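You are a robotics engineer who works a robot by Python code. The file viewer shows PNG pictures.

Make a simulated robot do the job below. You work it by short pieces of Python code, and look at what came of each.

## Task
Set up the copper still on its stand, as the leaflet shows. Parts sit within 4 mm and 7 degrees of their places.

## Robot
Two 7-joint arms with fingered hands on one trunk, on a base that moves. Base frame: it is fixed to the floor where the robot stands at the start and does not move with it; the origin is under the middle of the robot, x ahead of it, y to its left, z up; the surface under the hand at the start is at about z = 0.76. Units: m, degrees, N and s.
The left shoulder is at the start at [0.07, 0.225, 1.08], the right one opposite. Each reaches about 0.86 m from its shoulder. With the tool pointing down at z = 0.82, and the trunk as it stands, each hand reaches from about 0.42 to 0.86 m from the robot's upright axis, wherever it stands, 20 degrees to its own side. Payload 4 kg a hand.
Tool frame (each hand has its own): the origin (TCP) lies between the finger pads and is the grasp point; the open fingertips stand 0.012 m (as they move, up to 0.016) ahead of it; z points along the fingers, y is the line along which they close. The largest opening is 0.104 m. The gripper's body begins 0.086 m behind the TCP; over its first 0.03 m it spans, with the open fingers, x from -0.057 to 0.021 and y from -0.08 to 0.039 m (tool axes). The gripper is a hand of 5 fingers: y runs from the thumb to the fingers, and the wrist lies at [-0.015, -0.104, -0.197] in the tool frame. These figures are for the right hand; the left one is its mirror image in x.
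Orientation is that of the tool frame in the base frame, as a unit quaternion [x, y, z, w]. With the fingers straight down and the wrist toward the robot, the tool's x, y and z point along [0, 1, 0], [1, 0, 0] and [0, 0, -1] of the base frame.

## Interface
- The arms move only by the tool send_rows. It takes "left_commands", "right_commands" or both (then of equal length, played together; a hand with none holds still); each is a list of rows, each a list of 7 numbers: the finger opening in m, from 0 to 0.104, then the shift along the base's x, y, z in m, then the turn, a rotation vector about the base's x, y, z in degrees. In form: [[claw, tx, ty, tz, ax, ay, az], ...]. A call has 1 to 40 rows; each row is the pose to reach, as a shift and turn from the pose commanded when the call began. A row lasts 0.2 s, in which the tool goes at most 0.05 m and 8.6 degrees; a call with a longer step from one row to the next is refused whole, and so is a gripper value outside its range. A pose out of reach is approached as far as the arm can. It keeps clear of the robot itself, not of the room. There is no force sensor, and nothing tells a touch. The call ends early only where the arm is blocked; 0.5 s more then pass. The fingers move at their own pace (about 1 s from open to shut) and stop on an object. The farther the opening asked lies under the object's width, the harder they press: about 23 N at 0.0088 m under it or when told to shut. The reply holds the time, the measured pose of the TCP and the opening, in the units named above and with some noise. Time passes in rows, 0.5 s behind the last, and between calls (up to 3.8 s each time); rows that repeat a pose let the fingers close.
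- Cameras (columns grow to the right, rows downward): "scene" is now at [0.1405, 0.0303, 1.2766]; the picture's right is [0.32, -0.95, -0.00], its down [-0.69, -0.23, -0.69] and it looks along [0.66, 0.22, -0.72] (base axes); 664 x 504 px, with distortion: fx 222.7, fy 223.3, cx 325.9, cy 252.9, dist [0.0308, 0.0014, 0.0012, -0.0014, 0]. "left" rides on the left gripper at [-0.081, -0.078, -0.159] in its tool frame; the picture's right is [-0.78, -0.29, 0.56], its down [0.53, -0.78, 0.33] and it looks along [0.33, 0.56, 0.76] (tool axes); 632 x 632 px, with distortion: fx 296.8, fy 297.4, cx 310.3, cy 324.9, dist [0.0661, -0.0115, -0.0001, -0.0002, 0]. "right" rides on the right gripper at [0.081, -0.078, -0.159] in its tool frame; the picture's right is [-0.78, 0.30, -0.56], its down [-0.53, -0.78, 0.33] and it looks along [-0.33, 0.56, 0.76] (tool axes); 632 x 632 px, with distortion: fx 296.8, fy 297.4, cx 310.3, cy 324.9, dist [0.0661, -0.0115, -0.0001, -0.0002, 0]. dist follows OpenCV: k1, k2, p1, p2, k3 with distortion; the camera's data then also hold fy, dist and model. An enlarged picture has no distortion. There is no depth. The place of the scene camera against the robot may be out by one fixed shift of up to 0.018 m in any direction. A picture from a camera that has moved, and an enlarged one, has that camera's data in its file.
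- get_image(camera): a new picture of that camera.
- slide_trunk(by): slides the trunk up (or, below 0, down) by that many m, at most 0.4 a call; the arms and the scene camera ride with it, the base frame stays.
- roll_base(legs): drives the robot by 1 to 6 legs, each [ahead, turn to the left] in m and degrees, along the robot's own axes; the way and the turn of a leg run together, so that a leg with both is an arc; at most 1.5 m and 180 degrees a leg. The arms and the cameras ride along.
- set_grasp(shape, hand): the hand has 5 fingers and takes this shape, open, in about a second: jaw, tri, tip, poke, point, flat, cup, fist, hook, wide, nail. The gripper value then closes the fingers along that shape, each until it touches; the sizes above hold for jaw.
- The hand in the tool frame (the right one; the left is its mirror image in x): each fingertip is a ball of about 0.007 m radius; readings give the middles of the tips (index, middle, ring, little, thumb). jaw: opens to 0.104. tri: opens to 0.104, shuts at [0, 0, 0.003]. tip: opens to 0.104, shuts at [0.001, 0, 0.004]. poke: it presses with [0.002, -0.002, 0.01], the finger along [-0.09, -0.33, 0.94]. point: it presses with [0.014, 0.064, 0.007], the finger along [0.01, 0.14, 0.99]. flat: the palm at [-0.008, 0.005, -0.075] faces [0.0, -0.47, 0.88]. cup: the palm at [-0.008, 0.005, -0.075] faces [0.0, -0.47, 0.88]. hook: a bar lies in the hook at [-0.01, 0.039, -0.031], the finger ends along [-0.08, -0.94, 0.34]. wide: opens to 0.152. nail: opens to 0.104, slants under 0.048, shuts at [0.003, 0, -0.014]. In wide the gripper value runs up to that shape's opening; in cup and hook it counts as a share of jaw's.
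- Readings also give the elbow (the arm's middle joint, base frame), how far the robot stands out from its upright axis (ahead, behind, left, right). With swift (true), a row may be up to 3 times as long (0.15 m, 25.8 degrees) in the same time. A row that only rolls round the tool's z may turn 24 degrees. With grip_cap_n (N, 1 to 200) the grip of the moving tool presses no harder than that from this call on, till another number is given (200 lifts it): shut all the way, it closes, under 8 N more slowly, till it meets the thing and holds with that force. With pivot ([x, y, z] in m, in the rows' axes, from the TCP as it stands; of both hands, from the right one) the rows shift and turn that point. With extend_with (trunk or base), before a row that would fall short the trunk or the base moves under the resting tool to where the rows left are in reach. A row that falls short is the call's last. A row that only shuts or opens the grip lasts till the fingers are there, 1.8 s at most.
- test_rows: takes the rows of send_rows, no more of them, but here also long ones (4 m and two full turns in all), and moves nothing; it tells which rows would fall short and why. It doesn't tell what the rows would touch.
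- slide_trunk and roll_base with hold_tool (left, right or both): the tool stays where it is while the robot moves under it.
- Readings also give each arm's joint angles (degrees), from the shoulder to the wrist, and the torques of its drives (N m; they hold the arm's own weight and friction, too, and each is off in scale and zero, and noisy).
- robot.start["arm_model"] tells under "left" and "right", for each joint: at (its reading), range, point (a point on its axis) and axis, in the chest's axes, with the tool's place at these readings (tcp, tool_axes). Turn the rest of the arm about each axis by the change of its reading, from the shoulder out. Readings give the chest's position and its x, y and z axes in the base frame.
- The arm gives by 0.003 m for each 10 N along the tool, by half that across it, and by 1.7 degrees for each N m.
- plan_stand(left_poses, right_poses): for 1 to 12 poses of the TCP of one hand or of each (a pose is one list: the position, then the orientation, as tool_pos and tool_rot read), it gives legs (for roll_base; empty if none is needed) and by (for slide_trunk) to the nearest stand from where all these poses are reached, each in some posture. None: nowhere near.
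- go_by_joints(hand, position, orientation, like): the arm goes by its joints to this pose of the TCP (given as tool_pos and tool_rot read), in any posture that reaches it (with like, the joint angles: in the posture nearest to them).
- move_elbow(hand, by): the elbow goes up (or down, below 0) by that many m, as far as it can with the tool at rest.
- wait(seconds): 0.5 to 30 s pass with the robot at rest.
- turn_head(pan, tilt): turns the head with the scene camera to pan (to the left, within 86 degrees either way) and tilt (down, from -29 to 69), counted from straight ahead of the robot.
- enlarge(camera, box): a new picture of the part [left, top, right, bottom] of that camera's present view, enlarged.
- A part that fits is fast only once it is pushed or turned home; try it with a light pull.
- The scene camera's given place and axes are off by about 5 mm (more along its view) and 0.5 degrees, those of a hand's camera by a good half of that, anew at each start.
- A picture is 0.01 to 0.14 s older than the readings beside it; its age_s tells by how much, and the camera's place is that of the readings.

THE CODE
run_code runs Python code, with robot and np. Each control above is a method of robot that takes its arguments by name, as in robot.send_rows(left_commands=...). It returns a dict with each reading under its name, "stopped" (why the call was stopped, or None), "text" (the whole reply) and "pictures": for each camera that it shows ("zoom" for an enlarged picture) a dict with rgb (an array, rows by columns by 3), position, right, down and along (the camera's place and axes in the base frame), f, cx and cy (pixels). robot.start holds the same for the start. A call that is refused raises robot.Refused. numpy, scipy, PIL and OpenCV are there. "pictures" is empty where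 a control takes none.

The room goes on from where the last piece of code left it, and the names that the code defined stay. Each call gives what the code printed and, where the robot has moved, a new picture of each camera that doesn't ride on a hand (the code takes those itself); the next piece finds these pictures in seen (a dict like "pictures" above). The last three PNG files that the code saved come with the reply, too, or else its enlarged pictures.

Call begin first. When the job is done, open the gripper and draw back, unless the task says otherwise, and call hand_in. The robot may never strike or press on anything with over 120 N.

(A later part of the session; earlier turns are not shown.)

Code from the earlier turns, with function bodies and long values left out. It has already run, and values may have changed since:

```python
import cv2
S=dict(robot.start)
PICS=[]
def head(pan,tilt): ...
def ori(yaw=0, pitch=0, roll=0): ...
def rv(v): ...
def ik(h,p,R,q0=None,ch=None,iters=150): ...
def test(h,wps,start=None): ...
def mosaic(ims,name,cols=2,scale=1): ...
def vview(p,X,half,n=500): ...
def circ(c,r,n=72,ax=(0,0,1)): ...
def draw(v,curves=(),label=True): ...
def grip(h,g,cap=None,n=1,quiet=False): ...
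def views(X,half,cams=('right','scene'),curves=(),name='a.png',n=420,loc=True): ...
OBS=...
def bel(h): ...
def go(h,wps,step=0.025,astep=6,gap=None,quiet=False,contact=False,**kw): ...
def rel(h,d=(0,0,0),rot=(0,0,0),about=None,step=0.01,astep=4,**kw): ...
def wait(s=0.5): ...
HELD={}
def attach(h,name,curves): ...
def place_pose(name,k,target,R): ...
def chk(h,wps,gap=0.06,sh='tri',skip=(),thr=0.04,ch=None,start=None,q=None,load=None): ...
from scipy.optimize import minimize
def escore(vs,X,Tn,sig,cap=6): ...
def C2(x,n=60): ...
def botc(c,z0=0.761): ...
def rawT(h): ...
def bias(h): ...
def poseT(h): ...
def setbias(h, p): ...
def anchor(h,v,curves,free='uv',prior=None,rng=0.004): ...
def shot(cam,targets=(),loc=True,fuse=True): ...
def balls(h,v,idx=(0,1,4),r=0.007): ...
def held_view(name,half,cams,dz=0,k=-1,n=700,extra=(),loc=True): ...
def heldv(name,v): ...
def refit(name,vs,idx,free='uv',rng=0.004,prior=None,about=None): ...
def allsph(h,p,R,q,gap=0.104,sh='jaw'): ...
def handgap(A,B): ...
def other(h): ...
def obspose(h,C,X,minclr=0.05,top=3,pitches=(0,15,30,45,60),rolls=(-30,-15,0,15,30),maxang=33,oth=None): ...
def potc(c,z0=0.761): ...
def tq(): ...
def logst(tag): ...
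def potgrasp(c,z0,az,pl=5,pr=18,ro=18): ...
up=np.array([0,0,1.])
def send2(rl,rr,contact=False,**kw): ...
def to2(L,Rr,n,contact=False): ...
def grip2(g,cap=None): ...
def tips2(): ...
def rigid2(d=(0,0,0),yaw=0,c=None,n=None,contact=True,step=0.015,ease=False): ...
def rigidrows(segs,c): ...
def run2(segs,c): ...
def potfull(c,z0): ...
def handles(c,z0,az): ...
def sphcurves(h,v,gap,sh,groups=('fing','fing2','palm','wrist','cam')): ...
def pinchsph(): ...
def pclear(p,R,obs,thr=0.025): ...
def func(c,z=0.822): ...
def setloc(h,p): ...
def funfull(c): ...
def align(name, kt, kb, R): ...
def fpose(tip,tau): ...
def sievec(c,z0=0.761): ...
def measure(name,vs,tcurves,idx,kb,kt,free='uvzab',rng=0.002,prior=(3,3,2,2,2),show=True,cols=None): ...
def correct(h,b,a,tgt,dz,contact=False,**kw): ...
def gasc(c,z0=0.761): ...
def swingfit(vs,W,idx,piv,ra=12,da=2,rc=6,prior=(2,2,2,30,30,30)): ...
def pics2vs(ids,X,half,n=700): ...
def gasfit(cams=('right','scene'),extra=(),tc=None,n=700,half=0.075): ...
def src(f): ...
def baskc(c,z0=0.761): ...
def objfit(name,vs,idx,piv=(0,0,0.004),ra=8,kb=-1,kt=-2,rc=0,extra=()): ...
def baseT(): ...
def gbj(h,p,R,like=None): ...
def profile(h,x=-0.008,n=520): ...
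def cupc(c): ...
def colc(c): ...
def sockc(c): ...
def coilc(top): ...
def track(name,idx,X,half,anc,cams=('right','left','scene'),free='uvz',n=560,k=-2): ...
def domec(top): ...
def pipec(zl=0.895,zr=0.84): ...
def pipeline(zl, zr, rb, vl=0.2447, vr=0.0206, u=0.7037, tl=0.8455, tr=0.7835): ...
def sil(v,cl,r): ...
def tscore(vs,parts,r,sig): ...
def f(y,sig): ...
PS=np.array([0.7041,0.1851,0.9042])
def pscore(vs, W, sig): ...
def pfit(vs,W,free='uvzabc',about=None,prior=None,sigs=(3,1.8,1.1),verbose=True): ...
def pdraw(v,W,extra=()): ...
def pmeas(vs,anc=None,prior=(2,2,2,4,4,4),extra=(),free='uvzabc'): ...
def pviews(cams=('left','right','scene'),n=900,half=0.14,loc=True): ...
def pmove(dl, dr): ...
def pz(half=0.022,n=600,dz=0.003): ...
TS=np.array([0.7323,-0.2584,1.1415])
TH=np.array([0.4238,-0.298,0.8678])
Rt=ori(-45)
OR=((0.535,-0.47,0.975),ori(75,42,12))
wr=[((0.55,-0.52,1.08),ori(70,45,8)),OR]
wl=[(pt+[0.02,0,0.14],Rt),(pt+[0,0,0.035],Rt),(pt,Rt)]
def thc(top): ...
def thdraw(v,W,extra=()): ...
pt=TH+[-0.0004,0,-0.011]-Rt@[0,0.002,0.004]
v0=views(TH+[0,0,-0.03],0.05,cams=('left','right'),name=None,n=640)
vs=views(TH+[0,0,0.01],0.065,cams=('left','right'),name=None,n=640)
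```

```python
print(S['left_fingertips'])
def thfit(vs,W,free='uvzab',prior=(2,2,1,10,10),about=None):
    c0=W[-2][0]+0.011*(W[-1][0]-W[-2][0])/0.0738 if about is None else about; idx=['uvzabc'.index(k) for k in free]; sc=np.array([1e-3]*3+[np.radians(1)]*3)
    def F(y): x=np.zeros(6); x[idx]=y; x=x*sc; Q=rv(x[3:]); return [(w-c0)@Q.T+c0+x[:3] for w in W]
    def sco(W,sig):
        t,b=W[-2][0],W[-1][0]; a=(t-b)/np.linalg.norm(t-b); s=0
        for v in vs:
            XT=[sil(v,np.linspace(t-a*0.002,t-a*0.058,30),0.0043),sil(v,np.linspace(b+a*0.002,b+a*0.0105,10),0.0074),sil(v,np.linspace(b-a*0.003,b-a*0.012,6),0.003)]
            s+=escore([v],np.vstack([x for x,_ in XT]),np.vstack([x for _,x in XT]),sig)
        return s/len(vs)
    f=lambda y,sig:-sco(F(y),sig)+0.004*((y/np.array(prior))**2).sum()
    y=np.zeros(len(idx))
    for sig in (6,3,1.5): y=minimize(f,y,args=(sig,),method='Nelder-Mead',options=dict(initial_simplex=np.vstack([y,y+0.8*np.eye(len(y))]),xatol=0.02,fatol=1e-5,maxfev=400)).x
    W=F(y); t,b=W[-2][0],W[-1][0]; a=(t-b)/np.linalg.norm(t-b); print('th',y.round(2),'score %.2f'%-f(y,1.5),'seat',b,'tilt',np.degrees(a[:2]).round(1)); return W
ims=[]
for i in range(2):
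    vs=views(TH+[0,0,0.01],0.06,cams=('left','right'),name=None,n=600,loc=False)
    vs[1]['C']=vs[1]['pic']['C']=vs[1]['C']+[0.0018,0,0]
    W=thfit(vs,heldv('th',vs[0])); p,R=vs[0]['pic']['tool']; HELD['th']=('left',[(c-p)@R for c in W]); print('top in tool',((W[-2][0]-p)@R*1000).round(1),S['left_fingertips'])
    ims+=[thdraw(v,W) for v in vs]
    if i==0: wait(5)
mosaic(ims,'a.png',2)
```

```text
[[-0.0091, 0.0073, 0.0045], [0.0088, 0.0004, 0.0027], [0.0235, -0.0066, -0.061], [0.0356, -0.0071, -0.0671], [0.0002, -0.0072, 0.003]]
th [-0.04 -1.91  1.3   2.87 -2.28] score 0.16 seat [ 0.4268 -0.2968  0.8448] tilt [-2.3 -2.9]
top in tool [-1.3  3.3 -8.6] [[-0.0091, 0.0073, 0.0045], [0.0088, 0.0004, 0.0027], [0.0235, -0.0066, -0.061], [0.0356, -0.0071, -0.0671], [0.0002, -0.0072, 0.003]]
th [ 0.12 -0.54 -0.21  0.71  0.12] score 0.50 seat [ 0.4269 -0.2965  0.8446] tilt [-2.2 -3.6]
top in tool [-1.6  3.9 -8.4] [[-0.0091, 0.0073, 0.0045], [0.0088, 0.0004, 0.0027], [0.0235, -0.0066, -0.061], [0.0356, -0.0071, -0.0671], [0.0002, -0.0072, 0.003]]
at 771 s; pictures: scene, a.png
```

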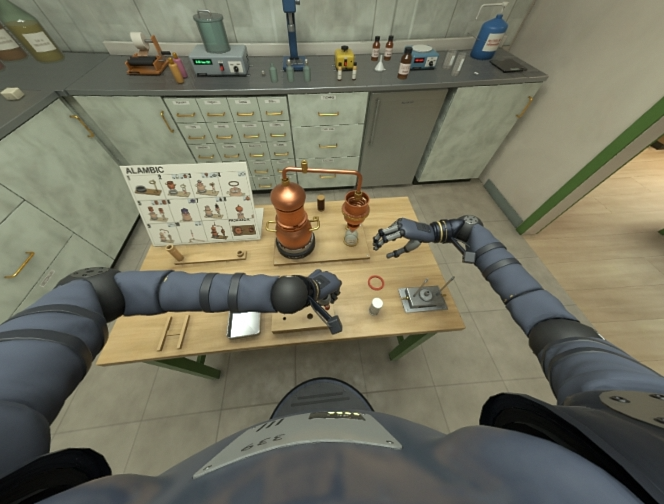

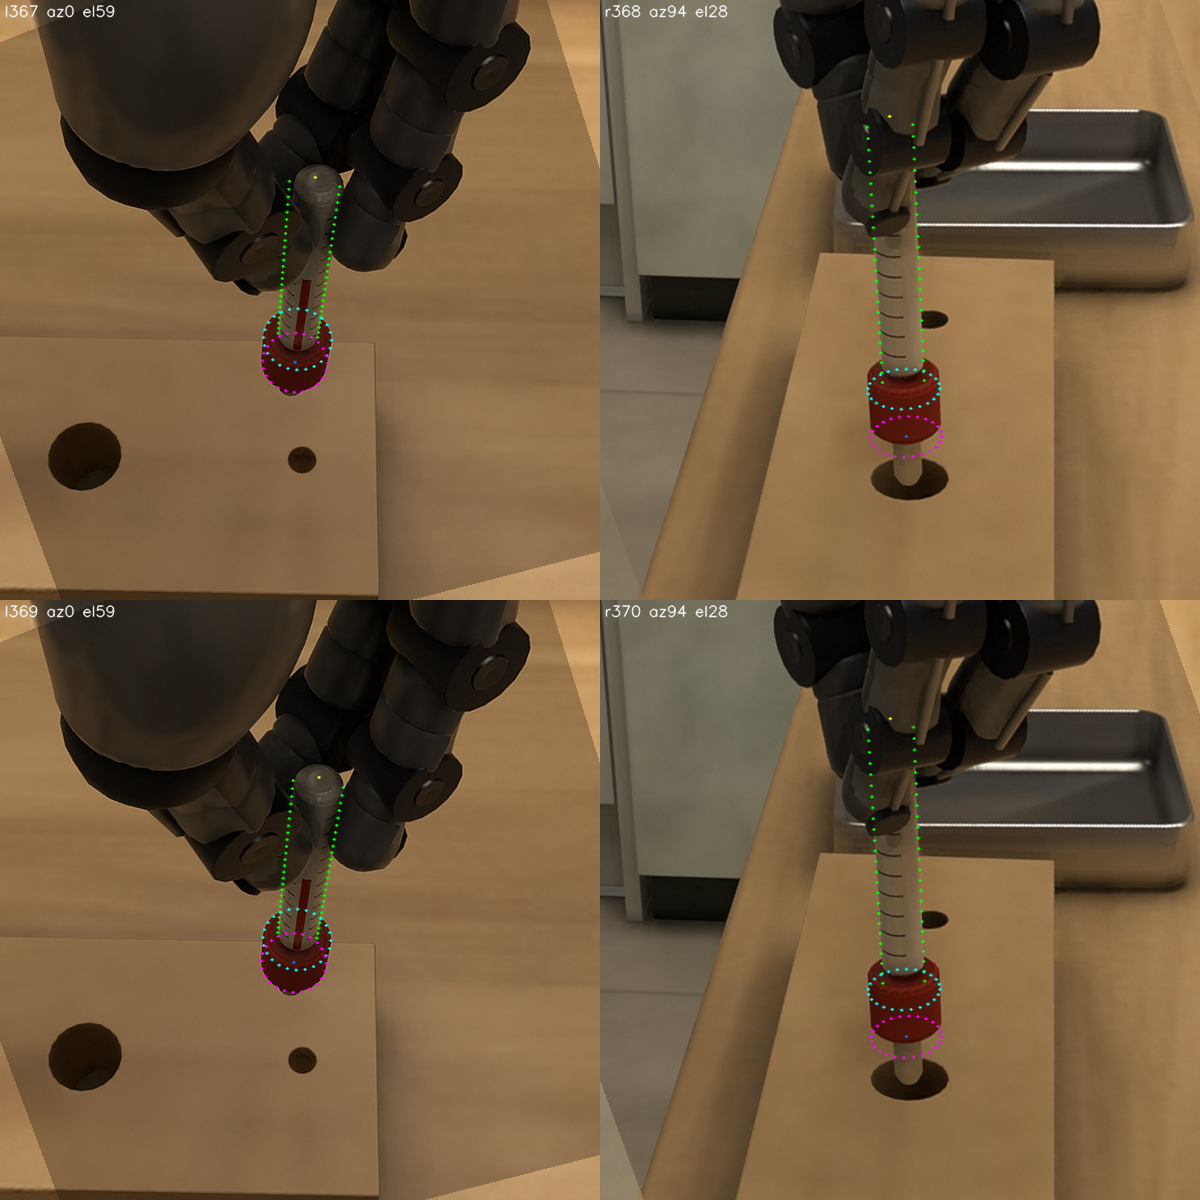

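```python
t,b=W[-2][0],W[-1][0]; a=(t-b)/np.linalg.norm(t-b)
rel('left',(0,0,0.012),rot=np.degrees(np.cross(a,up)),step=0.006,astep=1.5); wait(1)
vs=views(TH+[0,0,0.02],0.06,cams=('left','right'),name=None,n=700,loc=False)
vs[1]['C']=vs[1]['pic']['C']=vs[1]['C']+[0.0018,0,0]
W=thfit(vs,heldv('th',vs[0])); p,R=vs[0]['pic']['tool']; HELD['th']=('left',[(c-p)@R for c in W]); print('top in tool',((W[-2][0]-p)@R*1000).round(1),S['left_fingertips'])
t,b=W[-2][0],W[-1][0]; a=(t-b)/np.linalg.norm(t-b)
mosaic([thdraw(v,W,[circ(b-a*d,0.003,12) for d in (0.010,0.014)]) for v in vs],'a.png',2)
```

```text
left bel [ 0.4224 -0.2975  0.9219] read-bel [-0.1 -1.2  0.1] z [-0.041 -0.061 -0.997] gap 0.0 q [ 58  27 -96 117  26 -58  58] elb [0.37 0.11 1.16]
th [-0.41 -0.04  1.47  0.3  -0.22] score 0.47 seat [ 0.4241 -0.301   0.8581] tilt [-0.3  0. ]
top in tool [-2.1  3.6 -9.8] [[-0.0091, 0.0073, 0.0045], [0.0088, 0.0004, 0.0027], [0.0235, -0.0066, -0.061], [0.0356, -0.0071, -0.0671], [0.0002, -0.0072, 0.003]]
at 773 s; pictures: scene, a.png
```

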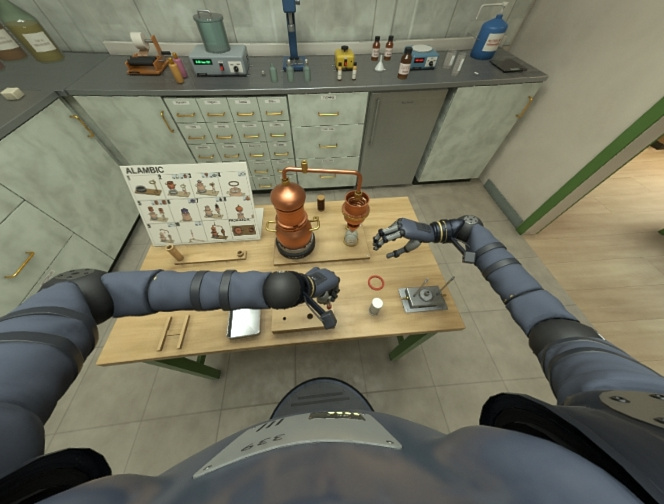

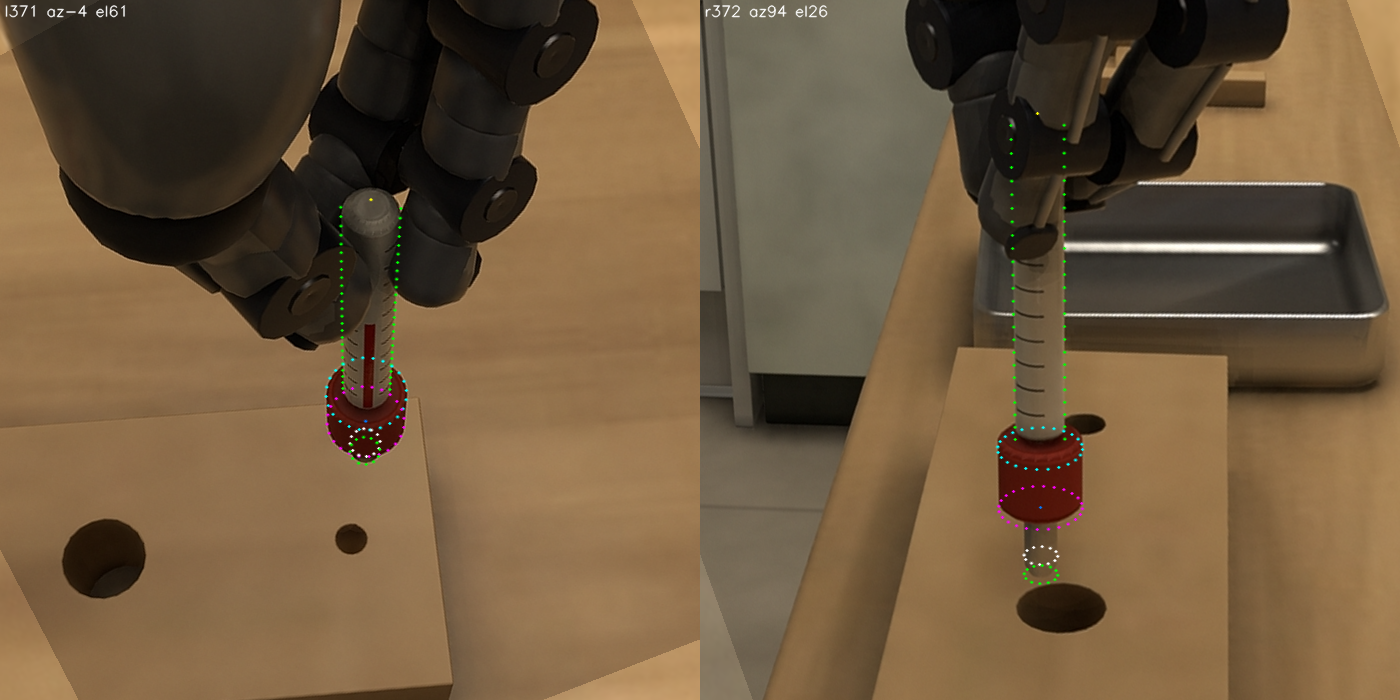

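```python
OBS.pop('th'); OBS.pop('thc')
p,R=bel('left'); p1=place_pose('th',-1,TS+[0,0,0.024],R); print(p1)
wl=[(p+[0.03,0.01,0.10],R),((0.56,-0.26,1.15),R),((0.63,-0.255,1.25),R),(p1+[0,0,0.02],R),(p1,R)]
chk('left',wl,0.0,'tri',load='th',thr=0.06); print(test('left',wl)[:60])
B=np.vstack([allsph('left',x,R,ik('left',x,R,q0=[90,10,-70,55,80,-70,0])[0]) for x in (p1,p1+[0,0,0.02],p1-[0,0,0.024],np.array([0.63,-0.255,1.25]))])
for C in [(0.62,-0.62,1.22),(0.66,-0.64,1.25),(0.60,-0.58,1.22),(0.64,-0.60,1.26)]:
    print(C); o=obspose('right',C,TS+[0,0,0.02],oth=B,top=3,pitches=(15,30,45,60),minclr=0.06)
```

```text
[ 0.7306 -0.255   1.2293]
rows 20 ik err 0.0000 q [ 92.  11. -70.  54.  86. -70.  -3.] [(23, 'tsock', 'LOAD', 19), (37, 'pipe', 'LOAD', 19)]
every row is in reach
left fingertips at the last pose, as n
(0.62, -0.62, 1.22)
(75, 45, 0) [ 0.741 -0.478  1.159] [ 68.  24. -18.  27. 107. -89. -86.] hand gap 0.118
(90, 45, -15) [ 0.74  -0.47   1.178] [ 69.  24. -18.  29. 108. -92. -94.] hand gap 0.112
(75, 60, 0) [ 0.744 -0.468  1.205] [ 67.  21.  -6.  25. 111. -91. -87.] hand gap 0.120
(0.66, -0.64, 1.25)
(0.6, -0.58, 1.22)
(60, 45, 0) [ 0.754 -0.474  1.159] [ 54.  28. -15.  54. 105. -69. -70.] hand gap 0.115
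(75, 45, -15) [ 0.754 -0.466  1.178] [ 55.  27. -14.  55. 105. -72. -79.] hand gap 0.104
(45, 45, 15) [ 0.752 -0.478  1.148] [ 51.  29. -14.  55. 105. -66. -60.] hand gap 0.127
(0.64, -0.6, 1.26)
(75, 45, 0) [ 0.761 -0.458  1.199] [ 78.  20. -19.  14. 104. -90. -88.] hand gap 0.097
(60, 45, 15) [ 0.761 -0.462  1.188] [ 74.  21. -18.  19. 106. -87. -76.] hand gap 0.105
(90, 45, -15) [ 0.76  -0.45   1.218] [ 79.  19. -18.  16. 105. -92. -96.] hand gap 0.089
at 773 s; pictures: scene
```

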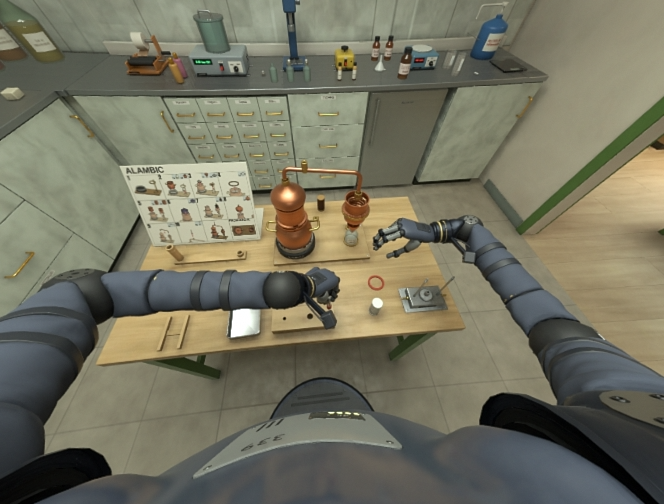

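```python
OR=((0.735,-0.505,1.195),ori(62,48,0)); wr=[((0.55,-0.54,1.08),ori(70,45,8)),((0.62,-0.56,1.19),OR[1]),OR]
chk('right',wr,0.045,'tri',thr=0.08); print(test('right',wr)[:60]); go('right',wr,step=0.03)
head(0,33)
go('left',wl[:4],step=0.014); print(S['left_fingertips'])
go('left',wl[4:],step=0.005)
TSC=[circ(TS,0.009,30),circ(TS,0.0056,20)]
def tz(half=0.02,n=600,dz=0.008,wide=True):
    ps=[shot(c,[(TS+[0,0,0.01],0.03),(TS+[0,0,0.04],0.06)],False) for c in ('left','right','scene')]; ims=[]
    for X,hf in ([(TS+[0,0,dz],half)]+([(TS+[0,0,0.04],0.06)] if wide else [])):
        for p in ps:
            v=vview(p,X,hf,n); im=draw(v); ims.append(np.ascontiguousarray((255*(im/255.)**0.7).astype(np.uint8)))
    mosaic(ims,'b.png',3); print(S['clock'],S['left_fingertips'])
tz()
```

```text
rows 15 ik err 0.0000 q [ 53.  28.  -4.  56. 101. -78. -68.] []
every row is in reach
right fingertips at the last pose, as 
right bel [ 0.7354 -0.5062  1.1954] read-bel [ 0.2 -0.6  0.2] z [ 0.349  0.657 -0.668] gap 0.0449 q [ 56  37 -23  55 119 -69 -71] elb [ 0.34 -0.66  1.18]
left bel [ 0.7299 -0.2559  1.2475] read-bel [-0.4 -0.5 -1. ] z [-0.041 -0.062 -0.997] gap 0.0 q [ 94  11 -71  52  88 -70  -4] elb [0.44 0.02 1.35]
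[[-0.0091, 0.0073, 0.0045], [0.0088, 0.0004, 0.0027], [0.0235, -0.0066, -0.061], [0.0356, -0.0071, -0.0671], [0.0002, -0.0072, 0.003]]
left bel [ 0.7309 -0.2546  1.2299] read-bel [0.5 0.5 0.9] z [-0.04  -0.062 -0.997] gap 0.0 q [ 94  12 -74  53  90 -68  -4] elb [0.43 0.02 1.34]
787.0 [[-0.0091, 0.0073, 0.0045], [0.0088, 0.0004, 0.0027], [0.0235, -0.0066, -0.061], [0.0356, -0.0071, -0.0671], [0.0002, -0.0072, 0.003]]
at 787 s; pictures: scene, b.png
```

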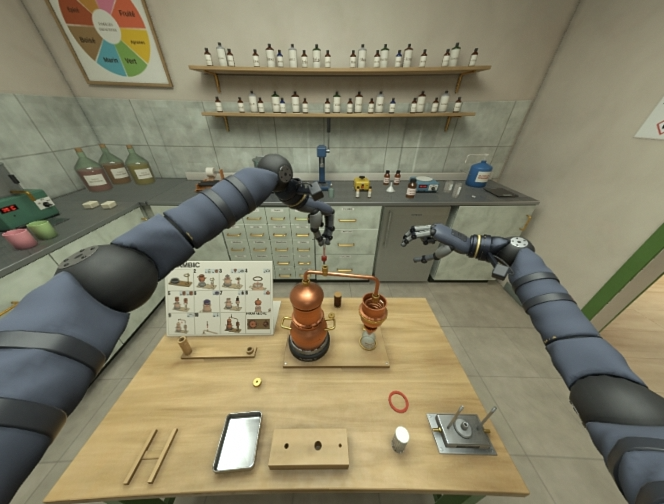

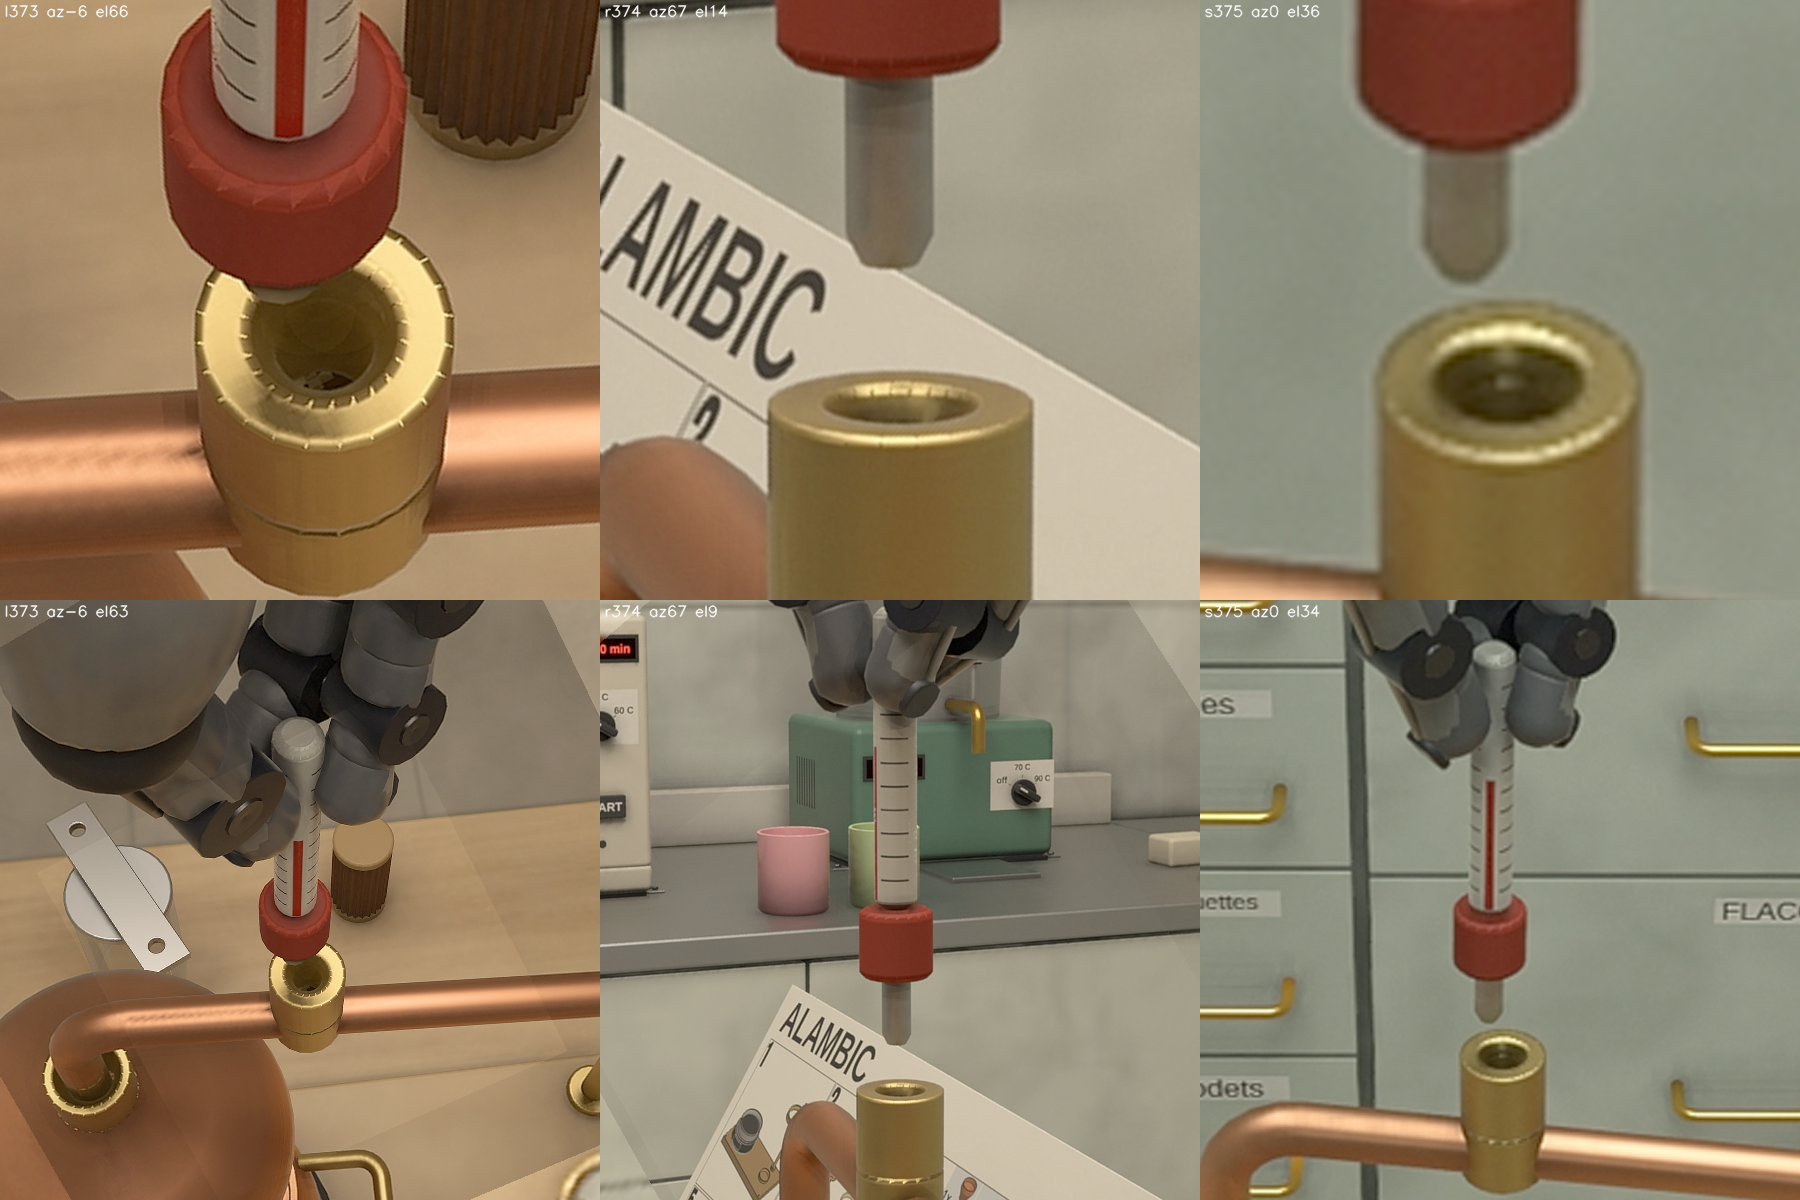

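```python
tip=TS+[0.0004,0.0029,0.0099]
rel('left',(-0.00036,-0.0029,-0.0065),rot=(-0.8,0.8,0),about=tip,step=0.002,astep=0.5,contact=True,quiet=True); wait(0.5); tz(dz=0.005)
```

```text
788.5 [[-0.0091, 0.0073, 0.0045], [0.0088, 0.0004, 0.0027], [0.0235, -0.0066, -0.061], [0.0356, -0.0071, -0.0671], [0.0002, -0.0072, 0.003]]
at 789 s; pictures: scene, b.png
```

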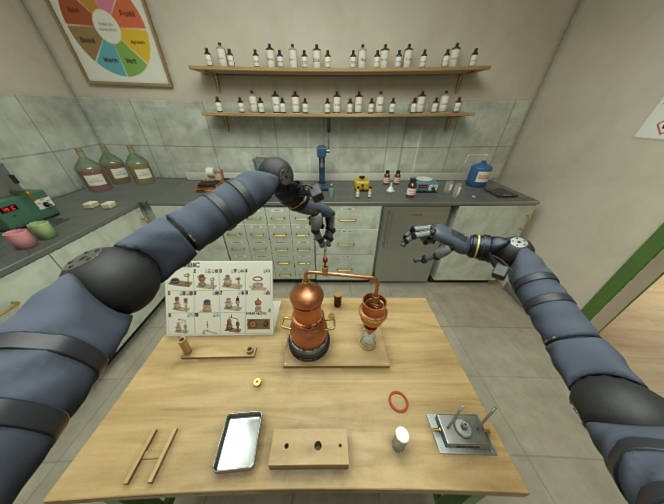

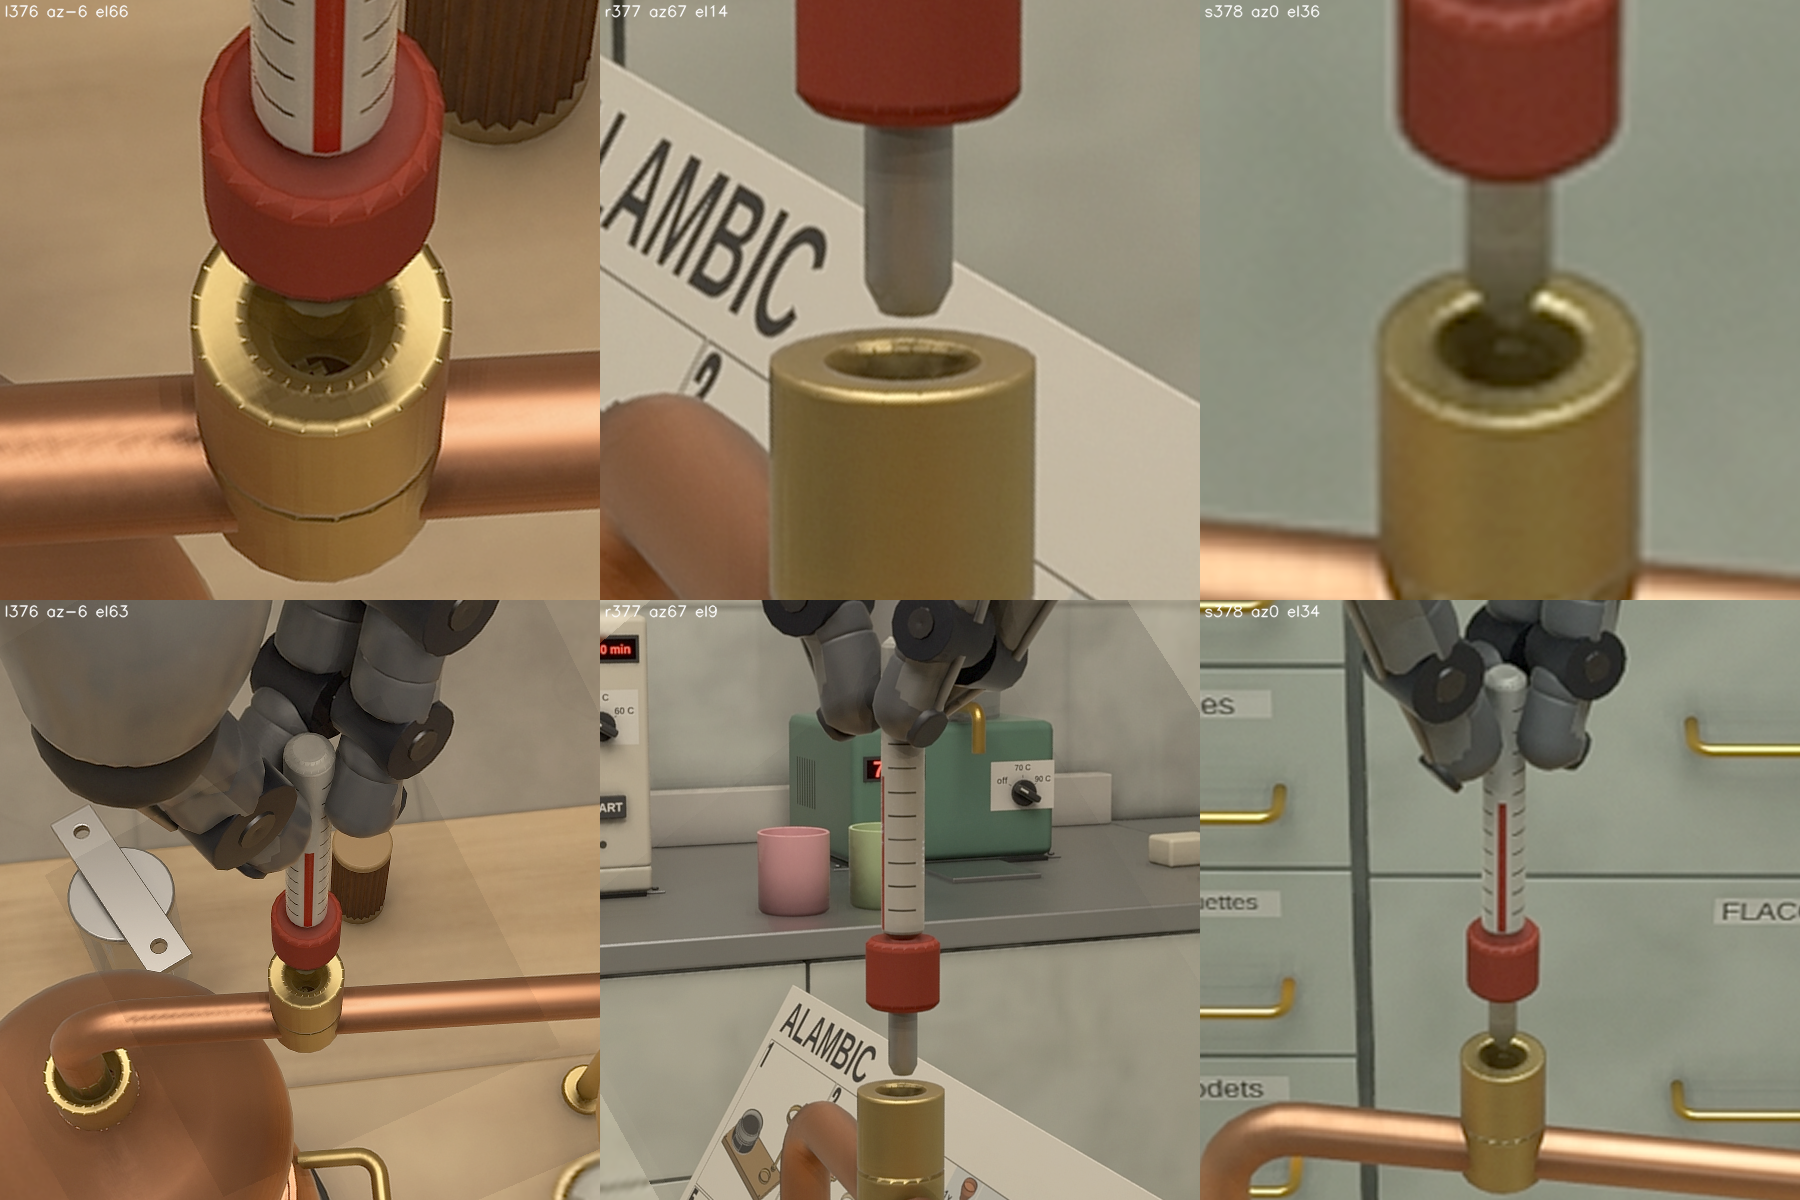

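```python
rel('left',(-0.0004,-0.0001,-0.0055),step=0.002,contact=True,quiet=True); wait(0.5); tz(dz=0.003,wide=False)
```

```text
789.9 [[-0.0091, 0.0073, 0.0045], [0.0088, 0.0004, 0.0027], [0.0235, -0.0066, -0.061], [0.0356, -0.0071, -0.0671], [0.0002, -0.0072, 0.003]]
at 790 s; pictures: scene, b.png
```

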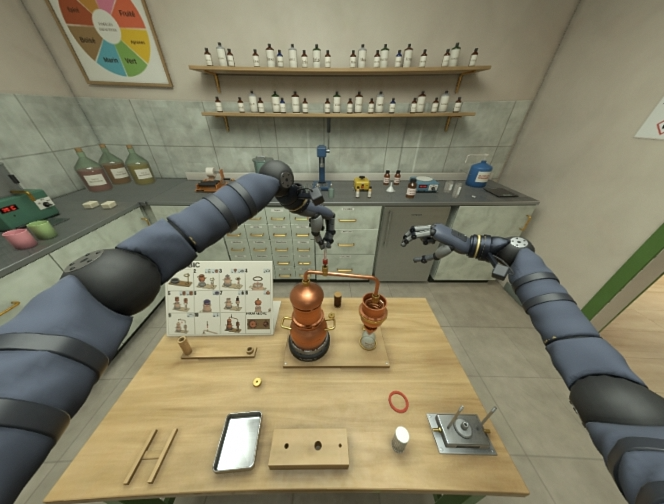

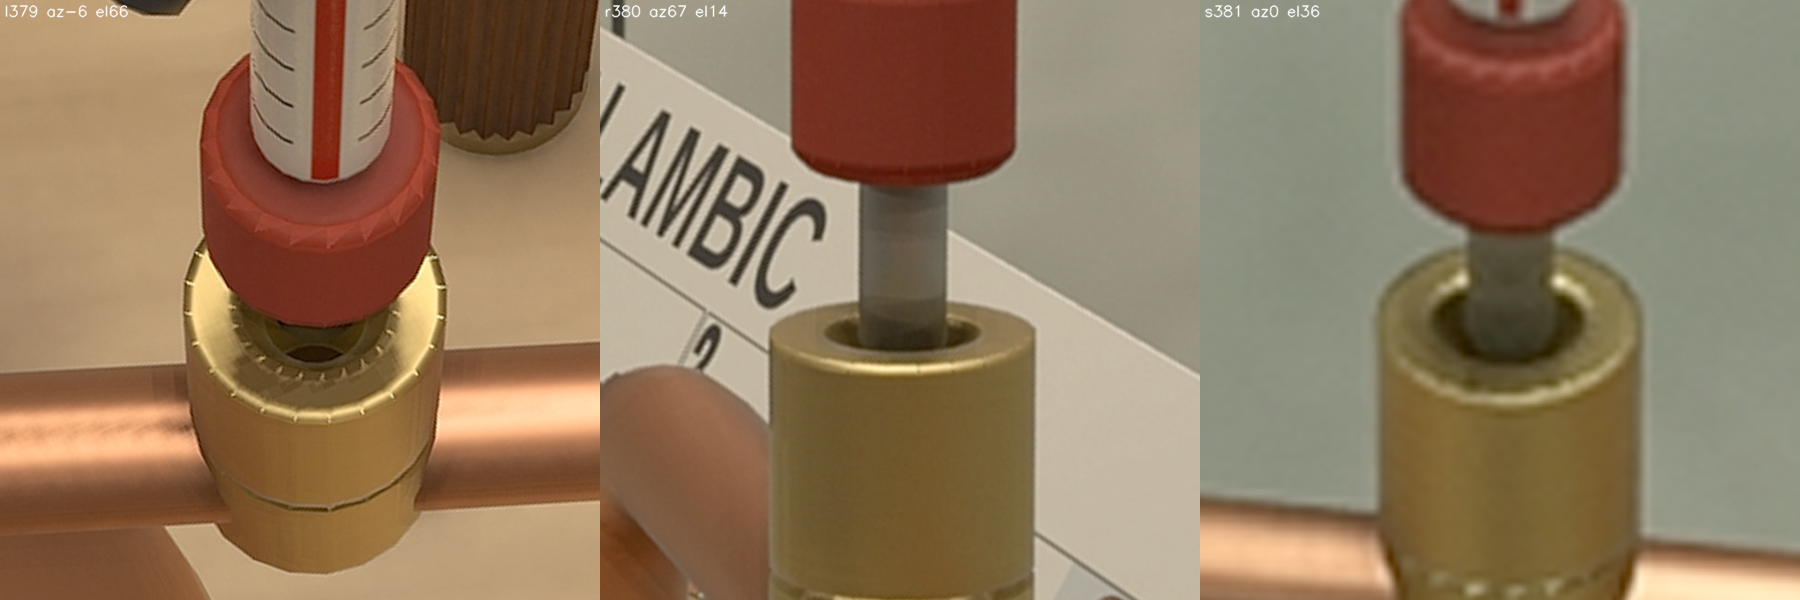

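```python
rel('left',(0,0.0001,-0.006),step=0.002,contact=True,quiet=True); wait(0.5); tz(dz=0.003,wide=False)
```

```text
791.5 [[-0.0094, 0.0068, 0.0045], [0.0088, 0.0004, 0.0027], [0.0235, -0.0066, -0.061], [0.0356, -0.0071, -0.0671], [0.0002, -0.0072, 0.003]]
at 792 s; pictures: scene, b.png
```

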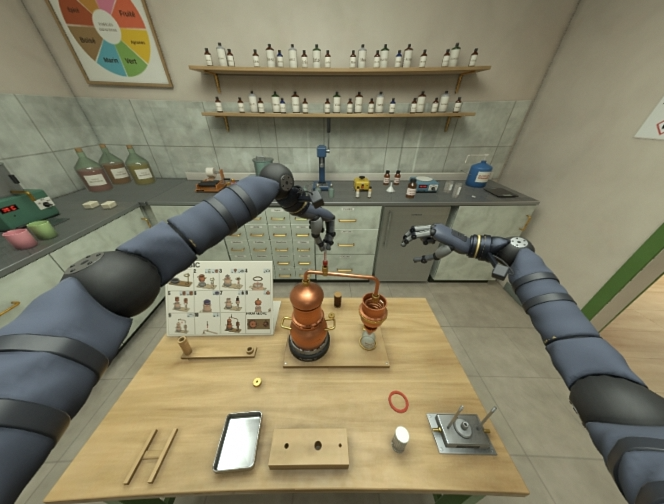

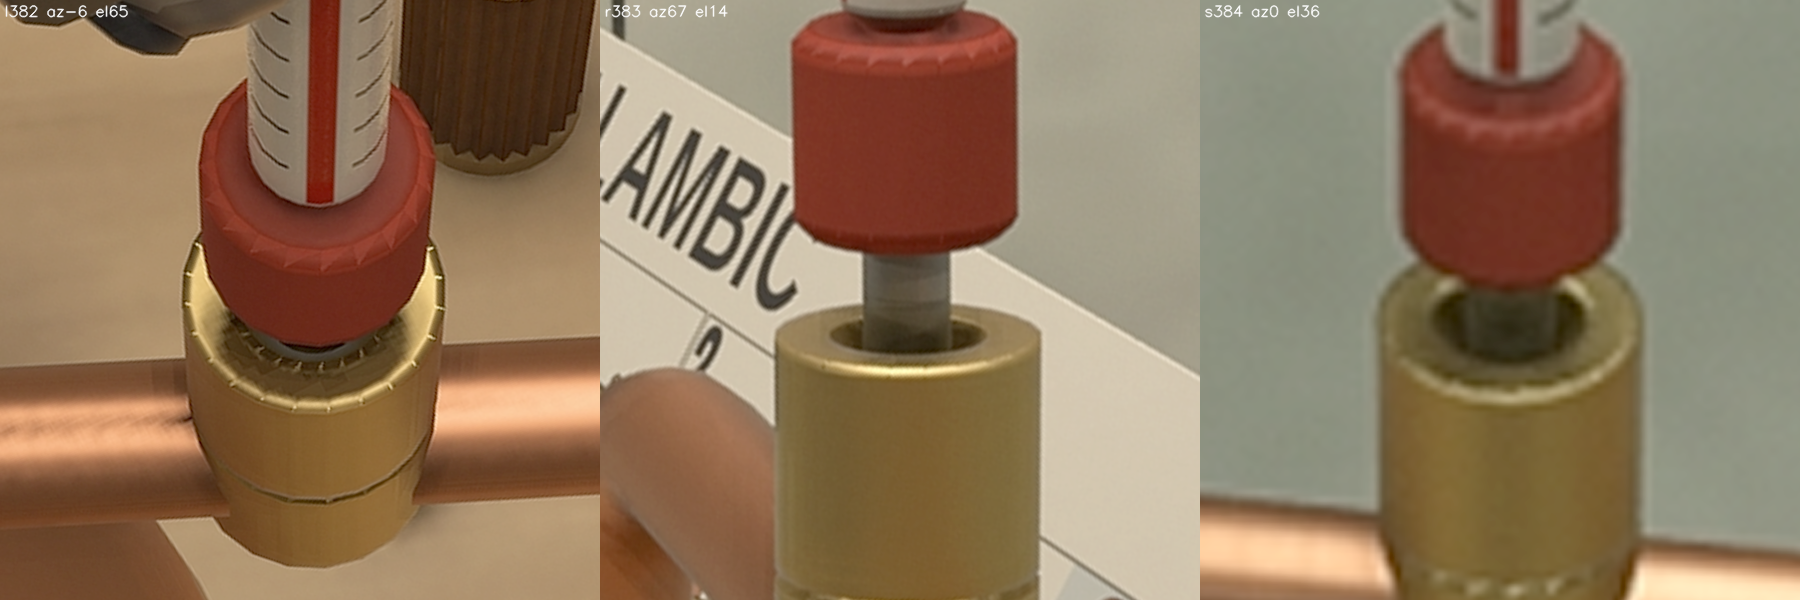

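```python
rel('left',(0.0001,0,-0.004),step=0.002,contact=True,quiet=True); wait(0.5); tz(dz=0.003,wide=True)
```

```text
793.1 [[-0.0094, 0.0072, 0.0035], [0.0093, -0.0009, 0.0024], [0.0245, -0.005, -0.0628], [0.0366, -0.0057, -0.068], [0.0004, -0.0066, 0.0032]]
at 793 s; pictures: scene, b.png
```

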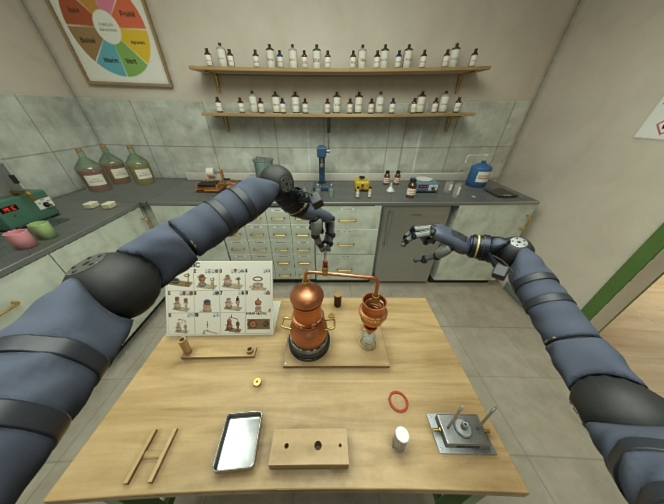

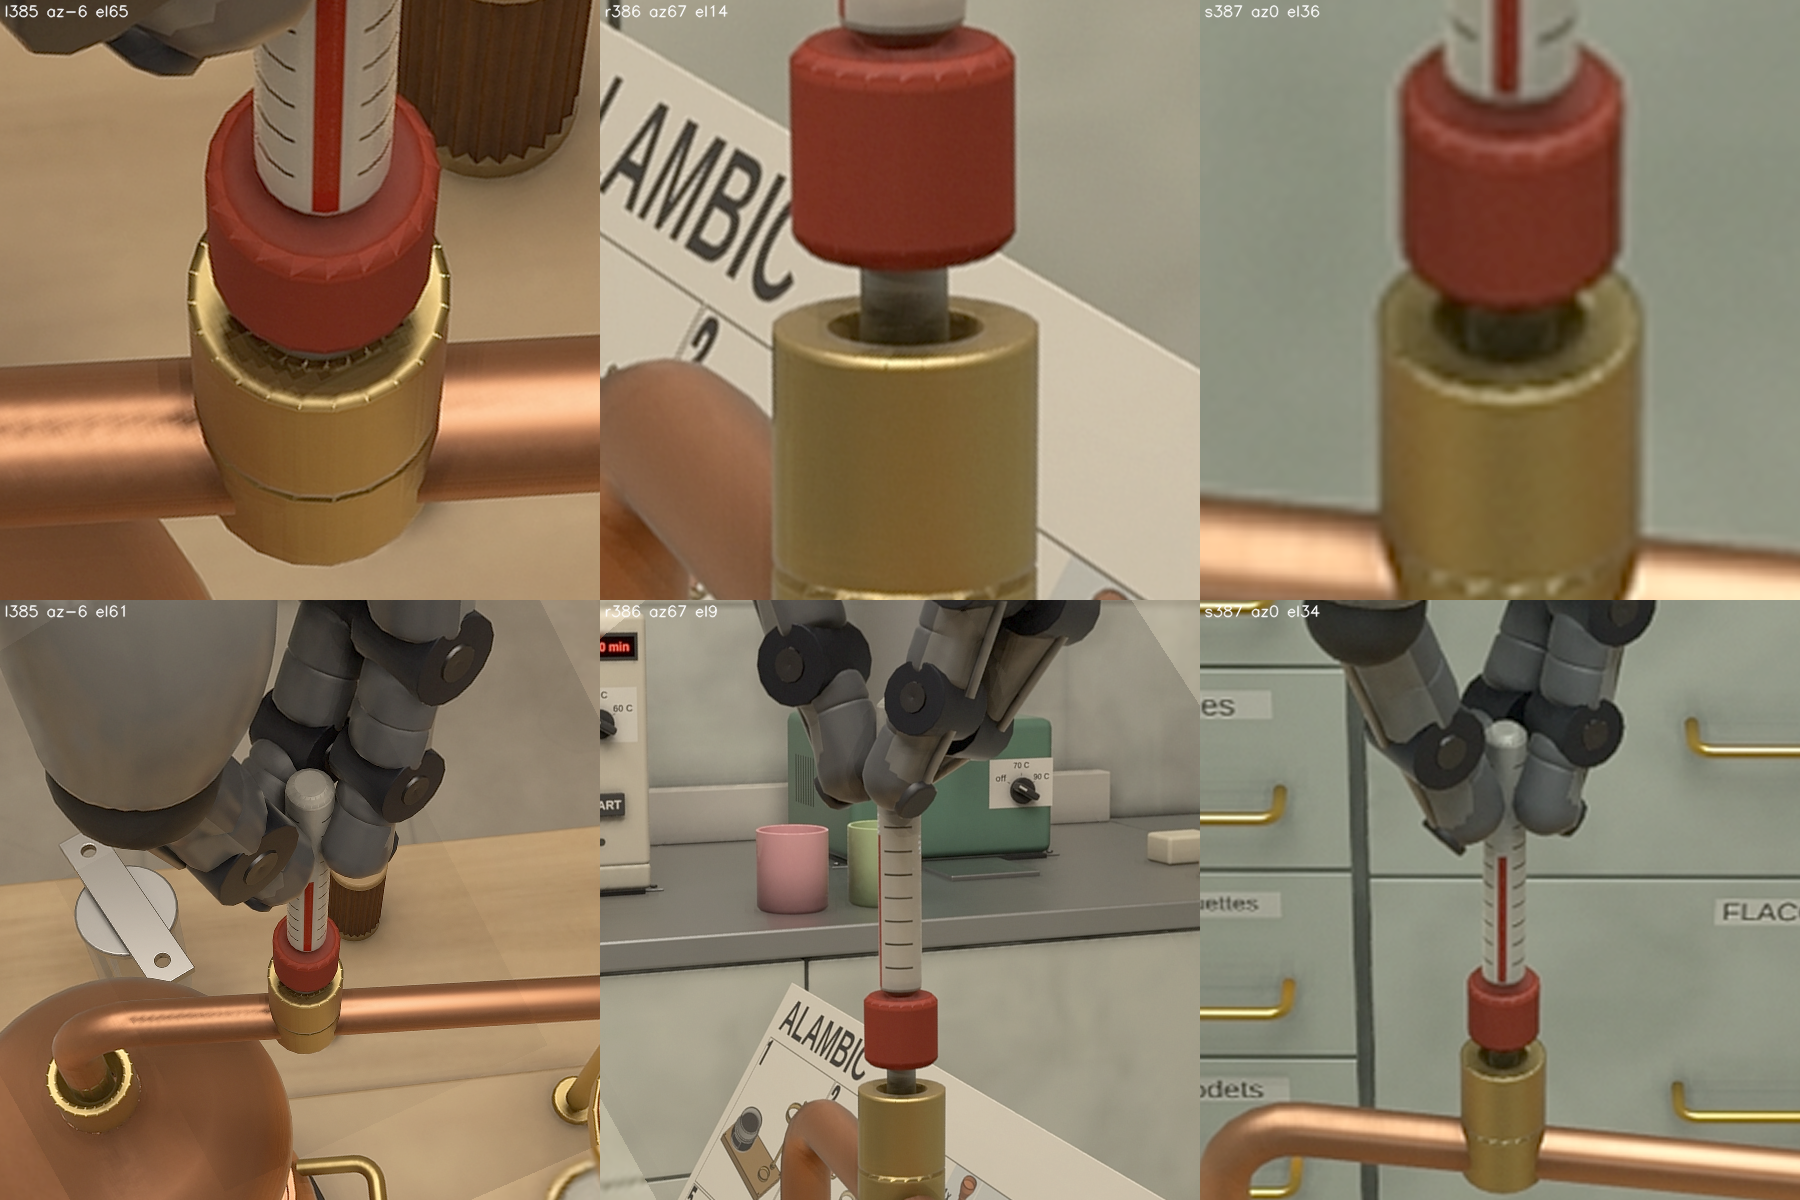

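```python
print(S['left_joint torques']); print([ (p['id'],p['S']['left_joint torques']) for p in PICS[373:] if p['cam']=='left'])
ims=[]
for i in (373,376,379):
    v=vview(PICS[i],TS+[0,-0.001,-0.004],0.009,600); ims.append(np.ascontiguousarray((255*(v['rgb']/255.)**0.5).astype(np.uint8)))
for i in (24,26):
    v=vview(PICS[i],PS+[0,0,-0.003],0.012,600); ims.append(np.ascontiguousarray((255*(v['rgb']/255.)**0.5).astype(np.uint8)))
mosaic(ims,'a.png',3)
ims=[]
for i in (310,312,314,316):
    p=PICS[i]; t=p['tiles'][0]; ims.append(cv2.resize(t['rgb'],(800,800)))
mosaic(ims[:2],'b.png',2); print(PICS[310]['tiles'][0]['rgb'].shape)
```

```text
[18.94, 0.17, 5.0, 0.71, 0.03, 0.44, 0.01]
[(373, [20.59, 0.91, 6.5, 0.74, 0.07, 0.81, -0.04]), (376, [21.39, 0.98, 5.69, 0.58, 0.15, 0.75, 0.06]), (379, [21.14, 0.85, 6.3, 0.56, 0.13, 0.73, 0.02]), (382, [19.15, -0.23, 5.3, 0.69, 0.08, 0.54, -0.01]), (385, [18.94, 0.17, 5.0, 0.71, 0.03, 0.44, 0.01])]
(632, 632, 3)
at 793 s; pictures: a.png, b.png
```

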